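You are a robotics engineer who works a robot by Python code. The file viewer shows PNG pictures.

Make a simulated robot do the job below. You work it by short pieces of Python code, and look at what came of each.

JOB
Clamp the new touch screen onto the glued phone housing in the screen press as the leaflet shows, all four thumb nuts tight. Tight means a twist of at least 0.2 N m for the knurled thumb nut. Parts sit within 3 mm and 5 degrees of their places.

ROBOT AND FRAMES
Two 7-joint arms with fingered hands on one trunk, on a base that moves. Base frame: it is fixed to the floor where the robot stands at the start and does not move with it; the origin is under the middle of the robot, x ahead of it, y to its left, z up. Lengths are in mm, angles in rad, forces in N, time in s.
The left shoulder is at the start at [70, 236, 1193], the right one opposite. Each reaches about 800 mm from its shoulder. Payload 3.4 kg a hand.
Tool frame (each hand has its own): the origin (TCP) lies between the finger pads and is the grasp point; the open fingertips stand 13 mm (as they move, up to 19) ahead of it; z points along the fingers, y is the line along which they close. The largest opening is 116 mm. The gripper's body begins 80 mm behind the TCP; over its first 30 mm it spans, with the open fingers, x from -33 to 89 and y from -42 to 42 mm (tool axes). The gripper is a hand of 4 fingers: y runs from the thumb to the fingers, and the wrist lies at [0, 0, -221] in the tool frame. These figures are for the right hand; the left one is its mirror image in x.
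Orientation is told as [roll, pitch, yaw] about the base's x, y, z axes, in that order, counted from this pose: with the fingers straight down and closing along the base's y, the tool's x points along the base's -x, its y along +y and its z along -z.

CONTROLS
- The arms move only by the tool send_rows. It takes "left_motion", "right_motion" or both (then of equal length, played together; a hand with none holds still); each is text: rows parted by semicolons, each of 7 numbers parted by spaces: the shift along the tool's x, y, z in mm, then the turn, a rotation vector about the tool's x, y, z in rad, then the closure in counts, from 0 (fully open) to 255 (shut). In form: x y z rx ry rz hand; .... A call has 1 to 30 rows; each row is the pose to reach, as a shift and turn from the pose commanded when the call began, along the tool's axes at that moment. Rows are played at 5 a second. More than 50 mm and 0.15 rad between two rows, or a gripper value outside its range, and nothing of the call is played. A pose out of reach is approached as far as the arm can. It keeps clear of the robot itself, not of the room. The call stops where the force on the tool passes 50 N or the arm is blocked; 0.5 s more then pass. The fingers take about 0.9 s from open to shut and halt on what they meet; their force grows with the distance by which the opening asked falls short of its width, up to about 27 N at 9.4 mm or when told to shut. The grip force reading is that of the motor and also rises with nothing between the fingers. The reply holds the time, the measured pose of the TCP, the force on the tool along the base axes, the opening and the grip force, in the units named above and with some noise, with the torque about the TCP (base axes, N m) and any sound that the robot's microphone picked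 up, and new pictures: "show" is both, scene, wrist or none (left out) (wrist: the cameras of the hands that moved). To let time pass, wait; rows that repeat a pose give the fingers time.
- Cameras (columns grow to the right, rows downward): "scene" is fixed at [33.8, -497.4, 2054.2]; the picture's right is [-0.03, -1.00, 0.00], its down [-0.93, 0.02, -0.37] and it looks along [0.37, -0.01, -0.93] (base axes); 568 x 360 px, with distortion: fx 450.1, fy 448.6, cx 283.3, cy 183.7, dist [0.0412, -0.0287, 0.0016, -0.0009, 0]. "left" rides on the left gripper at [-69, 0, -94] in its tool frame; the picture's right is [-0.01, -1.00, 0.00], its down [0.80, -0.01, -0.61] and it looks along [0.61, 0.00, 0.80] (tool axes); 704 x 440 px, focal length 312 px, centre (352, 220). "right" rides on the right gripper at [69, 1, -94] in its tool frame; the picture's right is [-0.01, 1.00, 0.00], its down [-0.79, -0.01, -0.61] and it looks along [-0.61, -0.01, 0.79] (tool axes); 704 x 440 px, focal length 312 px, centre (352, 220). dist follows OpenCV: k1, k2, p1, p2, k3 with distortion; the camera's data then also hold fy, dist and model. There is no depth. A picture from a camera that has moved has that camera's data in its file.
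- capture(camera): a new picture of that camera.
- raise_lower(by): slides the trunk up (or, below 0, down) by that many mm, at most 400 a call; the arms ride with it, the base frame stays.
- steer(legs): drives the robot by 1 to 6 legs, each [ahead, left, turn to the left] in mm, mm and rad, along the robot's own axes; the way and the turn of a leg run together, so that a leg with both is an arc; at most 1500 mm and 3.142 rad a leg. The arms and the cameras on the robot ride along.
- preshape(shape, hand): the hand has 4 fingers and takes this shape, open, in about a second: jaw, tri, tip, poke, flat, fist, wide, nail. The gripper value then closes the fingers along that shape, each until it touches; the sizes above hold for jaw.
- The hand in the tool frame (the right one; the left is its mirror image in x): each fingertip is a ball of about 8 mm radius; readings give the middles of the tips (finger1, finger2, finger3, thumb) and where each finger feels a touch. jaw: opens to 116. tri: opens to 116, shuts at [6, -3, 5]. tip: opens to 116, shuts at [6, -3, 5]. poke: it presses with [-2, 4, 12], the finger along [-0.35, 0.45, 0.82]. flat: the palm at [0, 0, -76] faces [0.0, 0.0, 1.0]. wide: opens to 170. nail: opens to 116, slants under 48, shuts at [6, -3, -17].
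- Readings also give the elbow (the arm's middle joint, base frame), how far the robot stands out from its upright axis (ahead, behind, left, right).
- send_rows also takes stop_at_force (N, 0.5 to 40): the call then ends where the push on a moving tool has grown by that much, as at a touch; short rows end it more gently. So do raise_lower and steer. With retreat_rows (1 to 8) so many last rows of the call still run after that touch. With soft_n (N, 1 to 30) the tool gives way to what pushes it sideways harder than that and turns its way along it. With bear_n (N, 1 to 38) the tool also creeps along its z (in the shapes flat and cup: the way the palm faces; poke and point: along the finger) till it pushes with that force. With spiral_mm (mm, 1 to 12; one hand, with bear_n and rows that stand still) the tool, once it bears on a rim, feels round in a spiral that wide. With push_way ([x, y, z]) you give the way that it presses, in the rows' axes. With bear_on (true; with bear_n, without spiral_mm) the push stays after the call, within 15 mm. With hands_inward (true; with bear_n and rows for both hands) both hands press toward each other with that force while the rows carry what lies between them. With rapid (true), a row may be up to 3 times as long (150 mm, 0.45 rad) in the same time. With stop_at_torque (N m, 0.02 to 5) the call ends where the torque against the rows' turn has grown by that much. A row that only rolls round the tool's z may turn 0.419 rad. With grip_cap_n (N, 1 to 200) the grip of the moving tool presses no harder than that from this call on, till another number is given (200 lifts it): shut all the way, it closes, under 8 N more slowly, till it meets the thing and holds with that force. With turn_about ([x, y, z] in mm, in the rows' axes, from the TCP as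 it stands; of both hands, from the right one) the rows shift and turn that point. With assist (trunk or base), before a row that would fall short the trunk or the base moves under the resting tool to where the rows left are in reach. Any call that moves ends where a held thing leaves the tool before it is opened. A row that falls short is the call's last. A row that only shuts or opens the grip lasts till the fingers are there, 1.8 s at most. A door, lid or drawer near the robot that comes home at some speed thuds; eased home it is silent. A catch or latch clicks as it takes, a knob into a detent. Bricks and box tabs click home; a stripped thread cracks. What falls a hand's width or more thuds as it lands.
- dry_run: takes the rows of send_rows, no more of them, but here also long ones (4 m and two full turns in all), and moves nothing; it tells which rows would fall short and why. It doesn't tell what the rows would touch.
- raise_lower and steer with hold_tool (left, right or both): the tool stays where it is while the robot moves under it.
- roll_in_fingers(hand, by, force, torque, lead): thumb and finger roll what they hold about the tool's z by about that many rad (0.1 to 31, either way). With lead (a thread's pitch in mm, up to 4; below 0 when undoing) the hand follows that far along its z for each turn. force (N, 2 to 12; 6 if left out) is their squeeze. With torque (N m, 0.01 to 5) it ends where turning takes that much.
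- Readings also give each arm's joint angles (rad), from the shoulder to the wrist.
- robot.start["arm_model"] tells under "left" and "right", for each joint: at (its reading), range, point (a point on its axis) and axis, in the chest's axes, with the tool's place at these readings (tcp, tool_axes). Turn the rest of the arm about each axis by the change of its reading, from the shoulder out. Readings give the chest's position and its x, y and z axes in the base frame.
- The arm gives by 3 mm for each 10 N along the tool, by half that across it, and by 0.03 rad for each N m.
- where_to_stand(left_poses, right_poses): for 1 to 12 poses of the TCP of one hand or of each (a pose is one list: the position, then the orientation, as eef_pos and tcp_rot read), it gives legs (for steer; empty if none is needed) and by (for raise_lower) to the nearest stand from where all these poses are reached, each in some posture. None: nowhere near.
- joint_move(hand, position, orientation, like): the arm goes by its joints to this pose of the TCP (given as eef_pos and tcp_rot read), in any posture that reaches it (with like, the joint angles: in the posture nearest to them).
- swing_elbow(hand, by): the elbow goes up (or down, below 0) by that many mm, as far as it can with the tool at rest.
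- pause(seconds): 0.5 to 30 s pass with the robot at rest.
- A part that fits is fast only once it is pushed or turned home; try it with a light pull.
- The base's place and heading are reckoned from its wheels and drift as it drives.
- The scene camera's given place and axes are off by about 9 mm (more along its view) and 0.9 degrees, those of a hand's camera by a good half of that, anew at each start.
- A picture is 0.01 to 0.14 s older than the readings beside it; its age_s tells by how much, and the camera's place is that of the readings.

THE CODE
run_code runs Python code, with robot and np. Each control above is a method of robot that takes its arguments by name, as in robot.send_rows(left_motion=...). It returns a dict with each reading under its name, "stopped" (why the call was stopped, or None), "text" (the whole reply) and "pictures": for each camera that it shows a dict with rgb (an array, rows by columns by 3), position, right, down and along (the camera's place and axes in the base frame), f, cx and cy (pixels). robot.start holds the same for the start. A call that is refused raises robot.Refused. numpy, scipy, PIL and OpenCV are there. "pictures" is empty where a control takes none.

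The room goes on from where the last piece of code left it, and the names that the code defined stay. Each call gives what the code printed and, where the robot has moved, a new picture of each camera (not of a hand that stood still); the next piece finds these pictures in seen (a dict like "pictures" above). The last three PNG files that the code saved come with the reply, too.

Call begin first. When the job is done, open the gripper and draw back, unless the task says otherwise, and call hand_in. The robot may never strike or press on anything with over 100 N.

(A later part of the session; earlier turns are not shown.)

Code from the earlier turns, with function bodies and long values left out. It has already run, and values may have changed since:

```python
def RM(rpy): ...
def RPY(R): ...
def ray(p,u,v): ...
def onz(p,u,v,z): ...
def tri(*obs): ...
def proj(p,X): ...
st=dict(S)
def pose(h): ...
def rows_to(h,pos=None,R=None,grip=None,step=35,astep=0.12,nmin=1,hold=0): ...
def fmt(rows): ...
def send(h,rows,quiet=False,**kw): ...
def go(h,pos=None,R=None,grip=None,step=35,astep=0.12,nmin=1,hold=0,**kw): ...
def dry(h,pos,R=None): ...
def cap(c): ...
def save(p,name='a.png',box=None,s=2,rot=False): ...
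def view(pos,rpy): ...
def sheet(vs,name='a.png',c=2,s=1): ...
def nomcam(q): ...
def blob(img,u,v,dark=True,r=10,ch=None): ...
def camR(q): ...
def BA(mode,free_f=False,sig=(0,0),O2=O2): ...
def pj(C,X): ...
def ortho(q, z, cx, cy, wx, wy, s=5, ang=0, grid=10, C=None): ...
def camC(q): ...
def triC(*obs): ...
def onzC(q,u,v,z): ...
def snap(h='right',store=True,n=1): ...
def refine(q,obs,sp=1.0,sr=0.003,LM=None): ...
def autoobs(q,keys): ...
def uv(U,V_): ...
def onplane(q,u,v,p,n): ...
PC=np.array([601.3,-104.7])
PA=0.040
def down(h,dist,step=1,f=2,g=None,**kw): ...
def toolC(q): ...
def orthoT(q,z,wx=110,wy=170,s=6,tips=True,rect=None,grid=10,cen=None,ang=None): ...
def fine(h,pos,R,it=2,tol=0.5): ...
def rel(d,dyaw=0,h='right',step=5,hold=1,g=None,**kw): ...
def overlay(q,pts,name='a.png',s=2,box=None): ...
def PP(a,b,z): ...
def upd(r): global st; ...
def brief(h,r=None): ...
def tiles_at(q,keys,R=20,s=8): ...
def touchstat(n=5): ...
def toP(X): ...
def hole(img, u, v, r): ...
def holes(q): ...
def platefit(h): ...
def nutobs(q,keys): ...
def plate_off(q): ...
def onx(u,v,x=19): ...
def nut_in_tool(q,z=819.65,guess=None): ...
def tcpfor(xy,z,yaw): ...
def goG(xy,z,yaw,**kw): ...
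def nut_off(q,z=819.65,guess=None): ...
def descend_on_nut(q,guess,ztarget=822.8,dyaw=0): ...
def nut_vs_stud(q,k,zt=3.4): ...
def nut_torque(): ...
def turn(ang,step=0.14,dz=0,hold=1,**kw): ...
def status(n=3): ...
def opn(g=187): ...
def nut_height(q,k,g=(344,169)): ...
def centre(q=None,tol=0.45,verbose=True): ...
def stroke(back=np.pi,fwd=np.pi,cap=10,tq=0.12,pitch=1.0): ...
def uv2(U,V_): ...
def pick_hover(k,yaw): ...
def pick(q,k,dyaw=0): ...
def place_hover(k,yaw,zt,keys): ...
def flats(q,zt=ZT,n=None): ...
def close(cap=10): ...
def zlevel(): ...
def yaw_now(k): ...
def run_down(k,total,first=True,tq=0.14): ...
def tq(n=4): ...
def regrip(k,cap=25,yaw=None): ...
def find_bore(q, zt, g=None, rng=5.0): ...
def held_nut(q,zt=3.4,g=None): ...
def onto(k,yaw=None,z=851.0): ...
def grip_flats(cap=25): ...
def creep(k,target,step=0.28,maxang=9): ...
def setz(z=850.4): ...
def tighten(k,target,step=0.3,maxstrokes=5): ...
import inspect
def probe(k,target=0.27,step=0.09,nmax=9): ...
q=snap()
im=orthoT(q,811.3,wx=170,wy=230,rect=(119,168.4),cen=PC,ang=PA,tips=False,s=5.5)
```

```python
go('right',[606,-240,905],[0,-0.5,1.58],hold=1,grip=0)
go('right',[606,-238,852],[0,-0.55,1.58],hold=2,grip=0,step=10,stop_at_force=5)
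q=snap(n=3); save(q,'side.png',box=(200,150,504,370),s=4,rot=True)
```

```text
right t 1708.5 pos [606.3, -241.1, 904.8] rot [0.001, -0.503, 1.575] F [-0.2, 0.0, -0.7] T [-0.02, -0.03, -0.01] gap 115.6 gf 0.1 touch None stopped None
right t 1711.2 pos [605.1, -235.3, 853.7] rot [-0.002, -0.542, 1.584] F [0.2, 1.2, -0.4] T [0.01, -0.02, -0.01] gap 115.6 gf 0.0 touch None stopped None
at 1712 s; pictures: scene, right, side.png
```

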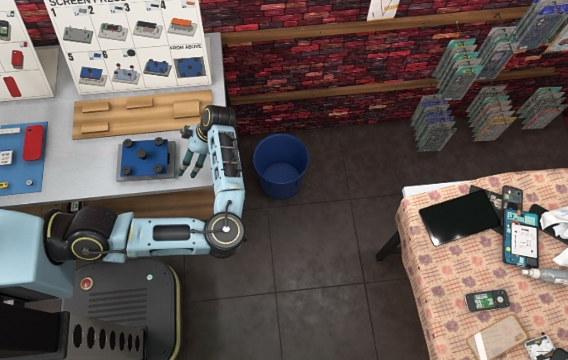

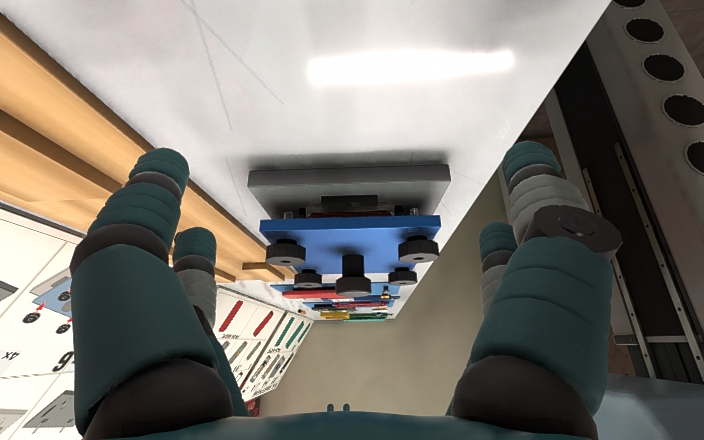

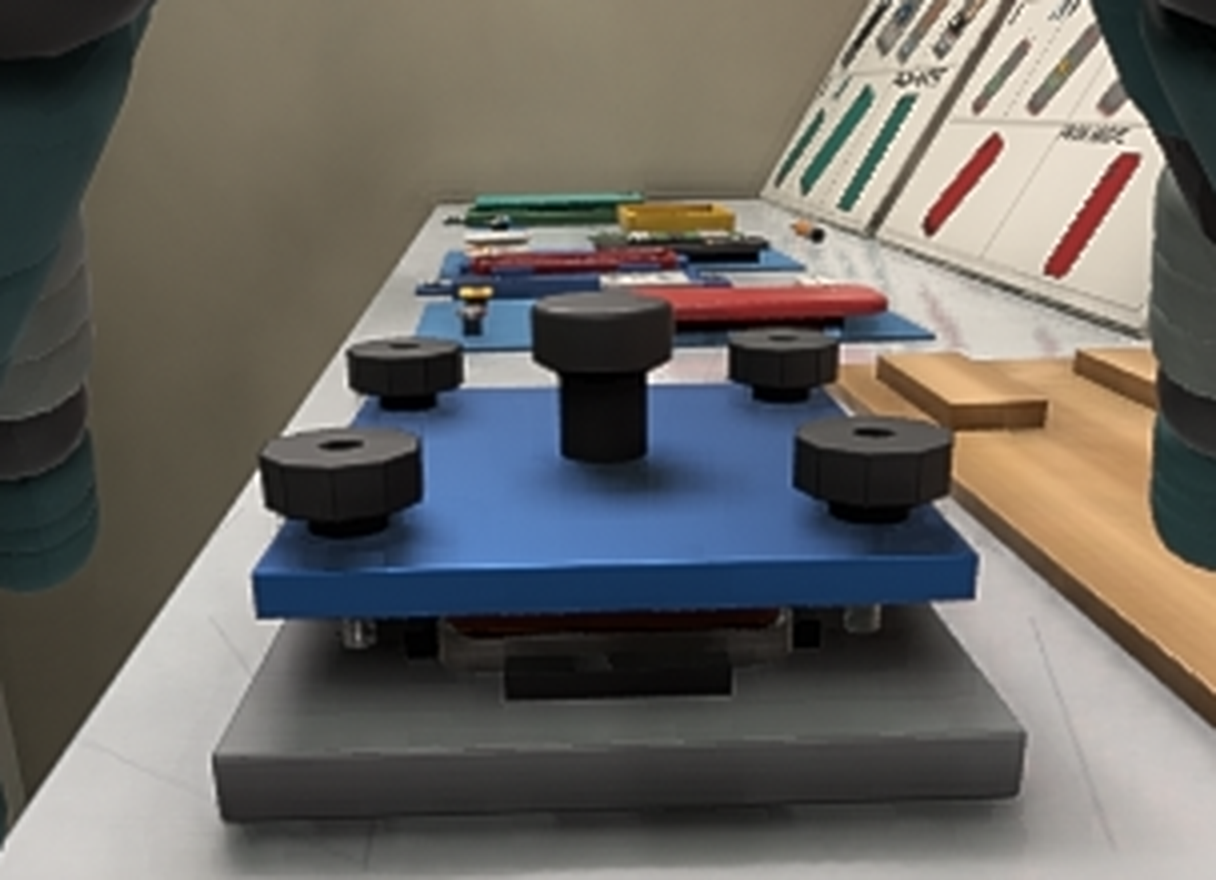

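```python
go('right',[606,-280,950],[0,-0.4,1.4],hold=1,grip=0)
go('right',[600,-400,1030],[0,0,0.3],hold=2,grip=0)
robot.pause(seconds=2)
s=robot.capture(camera='scene')['pictures']['scene']['rgb']; s0=robot.start['pictures']['scene']['rgb']
save(np.vstack([s0[:230,:330],s[:230,:330]]),'cmp.png',s=3)
```

```text
right t 1713.1 pos [607.1, -280.9, 948.8] rot [0.005, -0.407, 1.402] F [-0.1, -0.5, 0.0] T [0.0, 0.0, -0.03] gap 115.6 gf 0.1 touch None stopped None
right t 1716.0 pos [600.0, -403.2, 1031.3] rot [-0.006, 0.0, 0.3] F [-0.3, -0.3, 0.2] T [0.04, 0.01, 0.02] gap 115.6 gf 0.1 touch None stopped None
at 1718 s; pictures: scene, right, cmp.png
```

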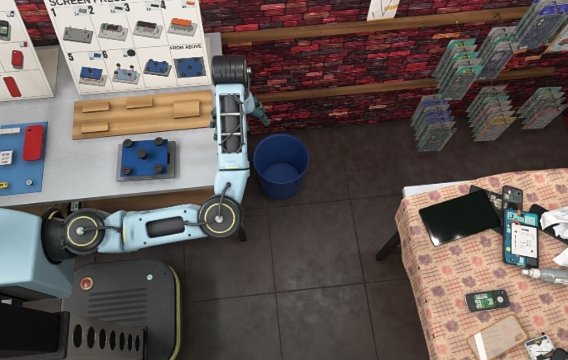

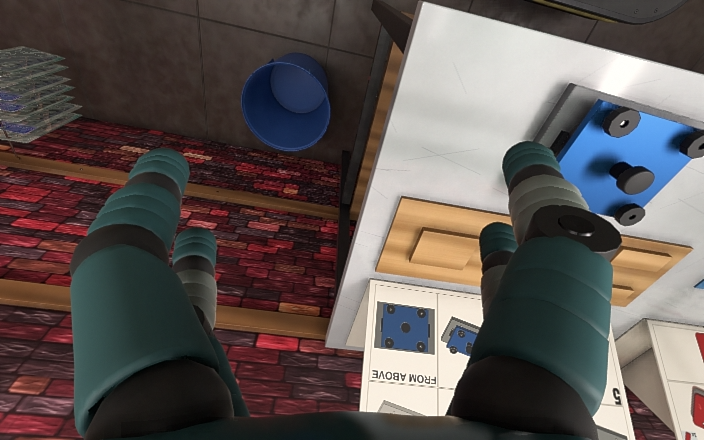

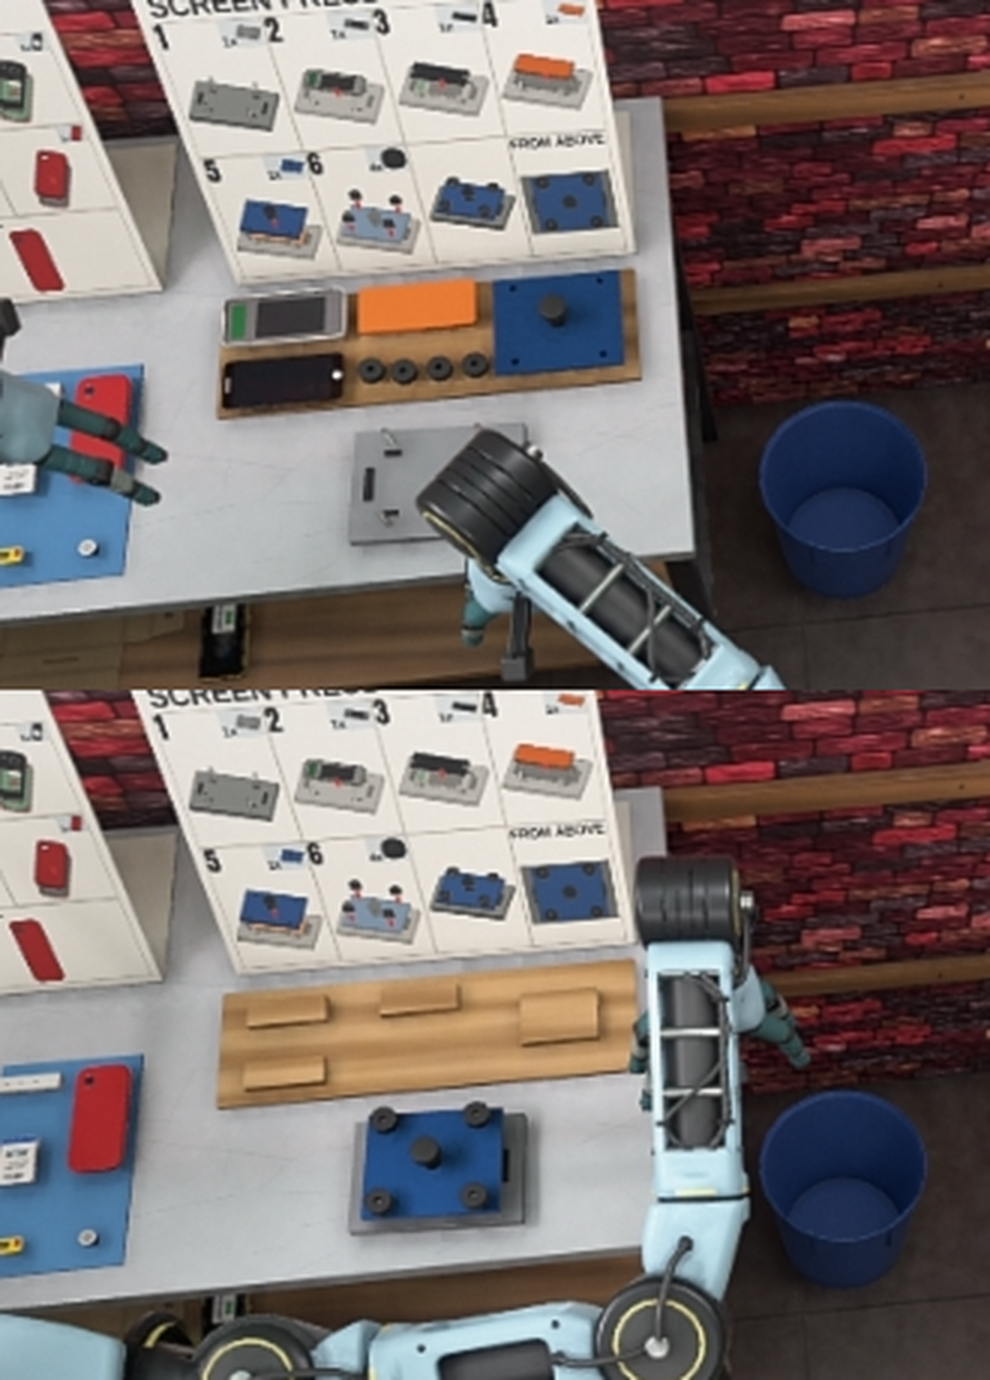

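Request:
hand_in()

```text
Handed in.
```

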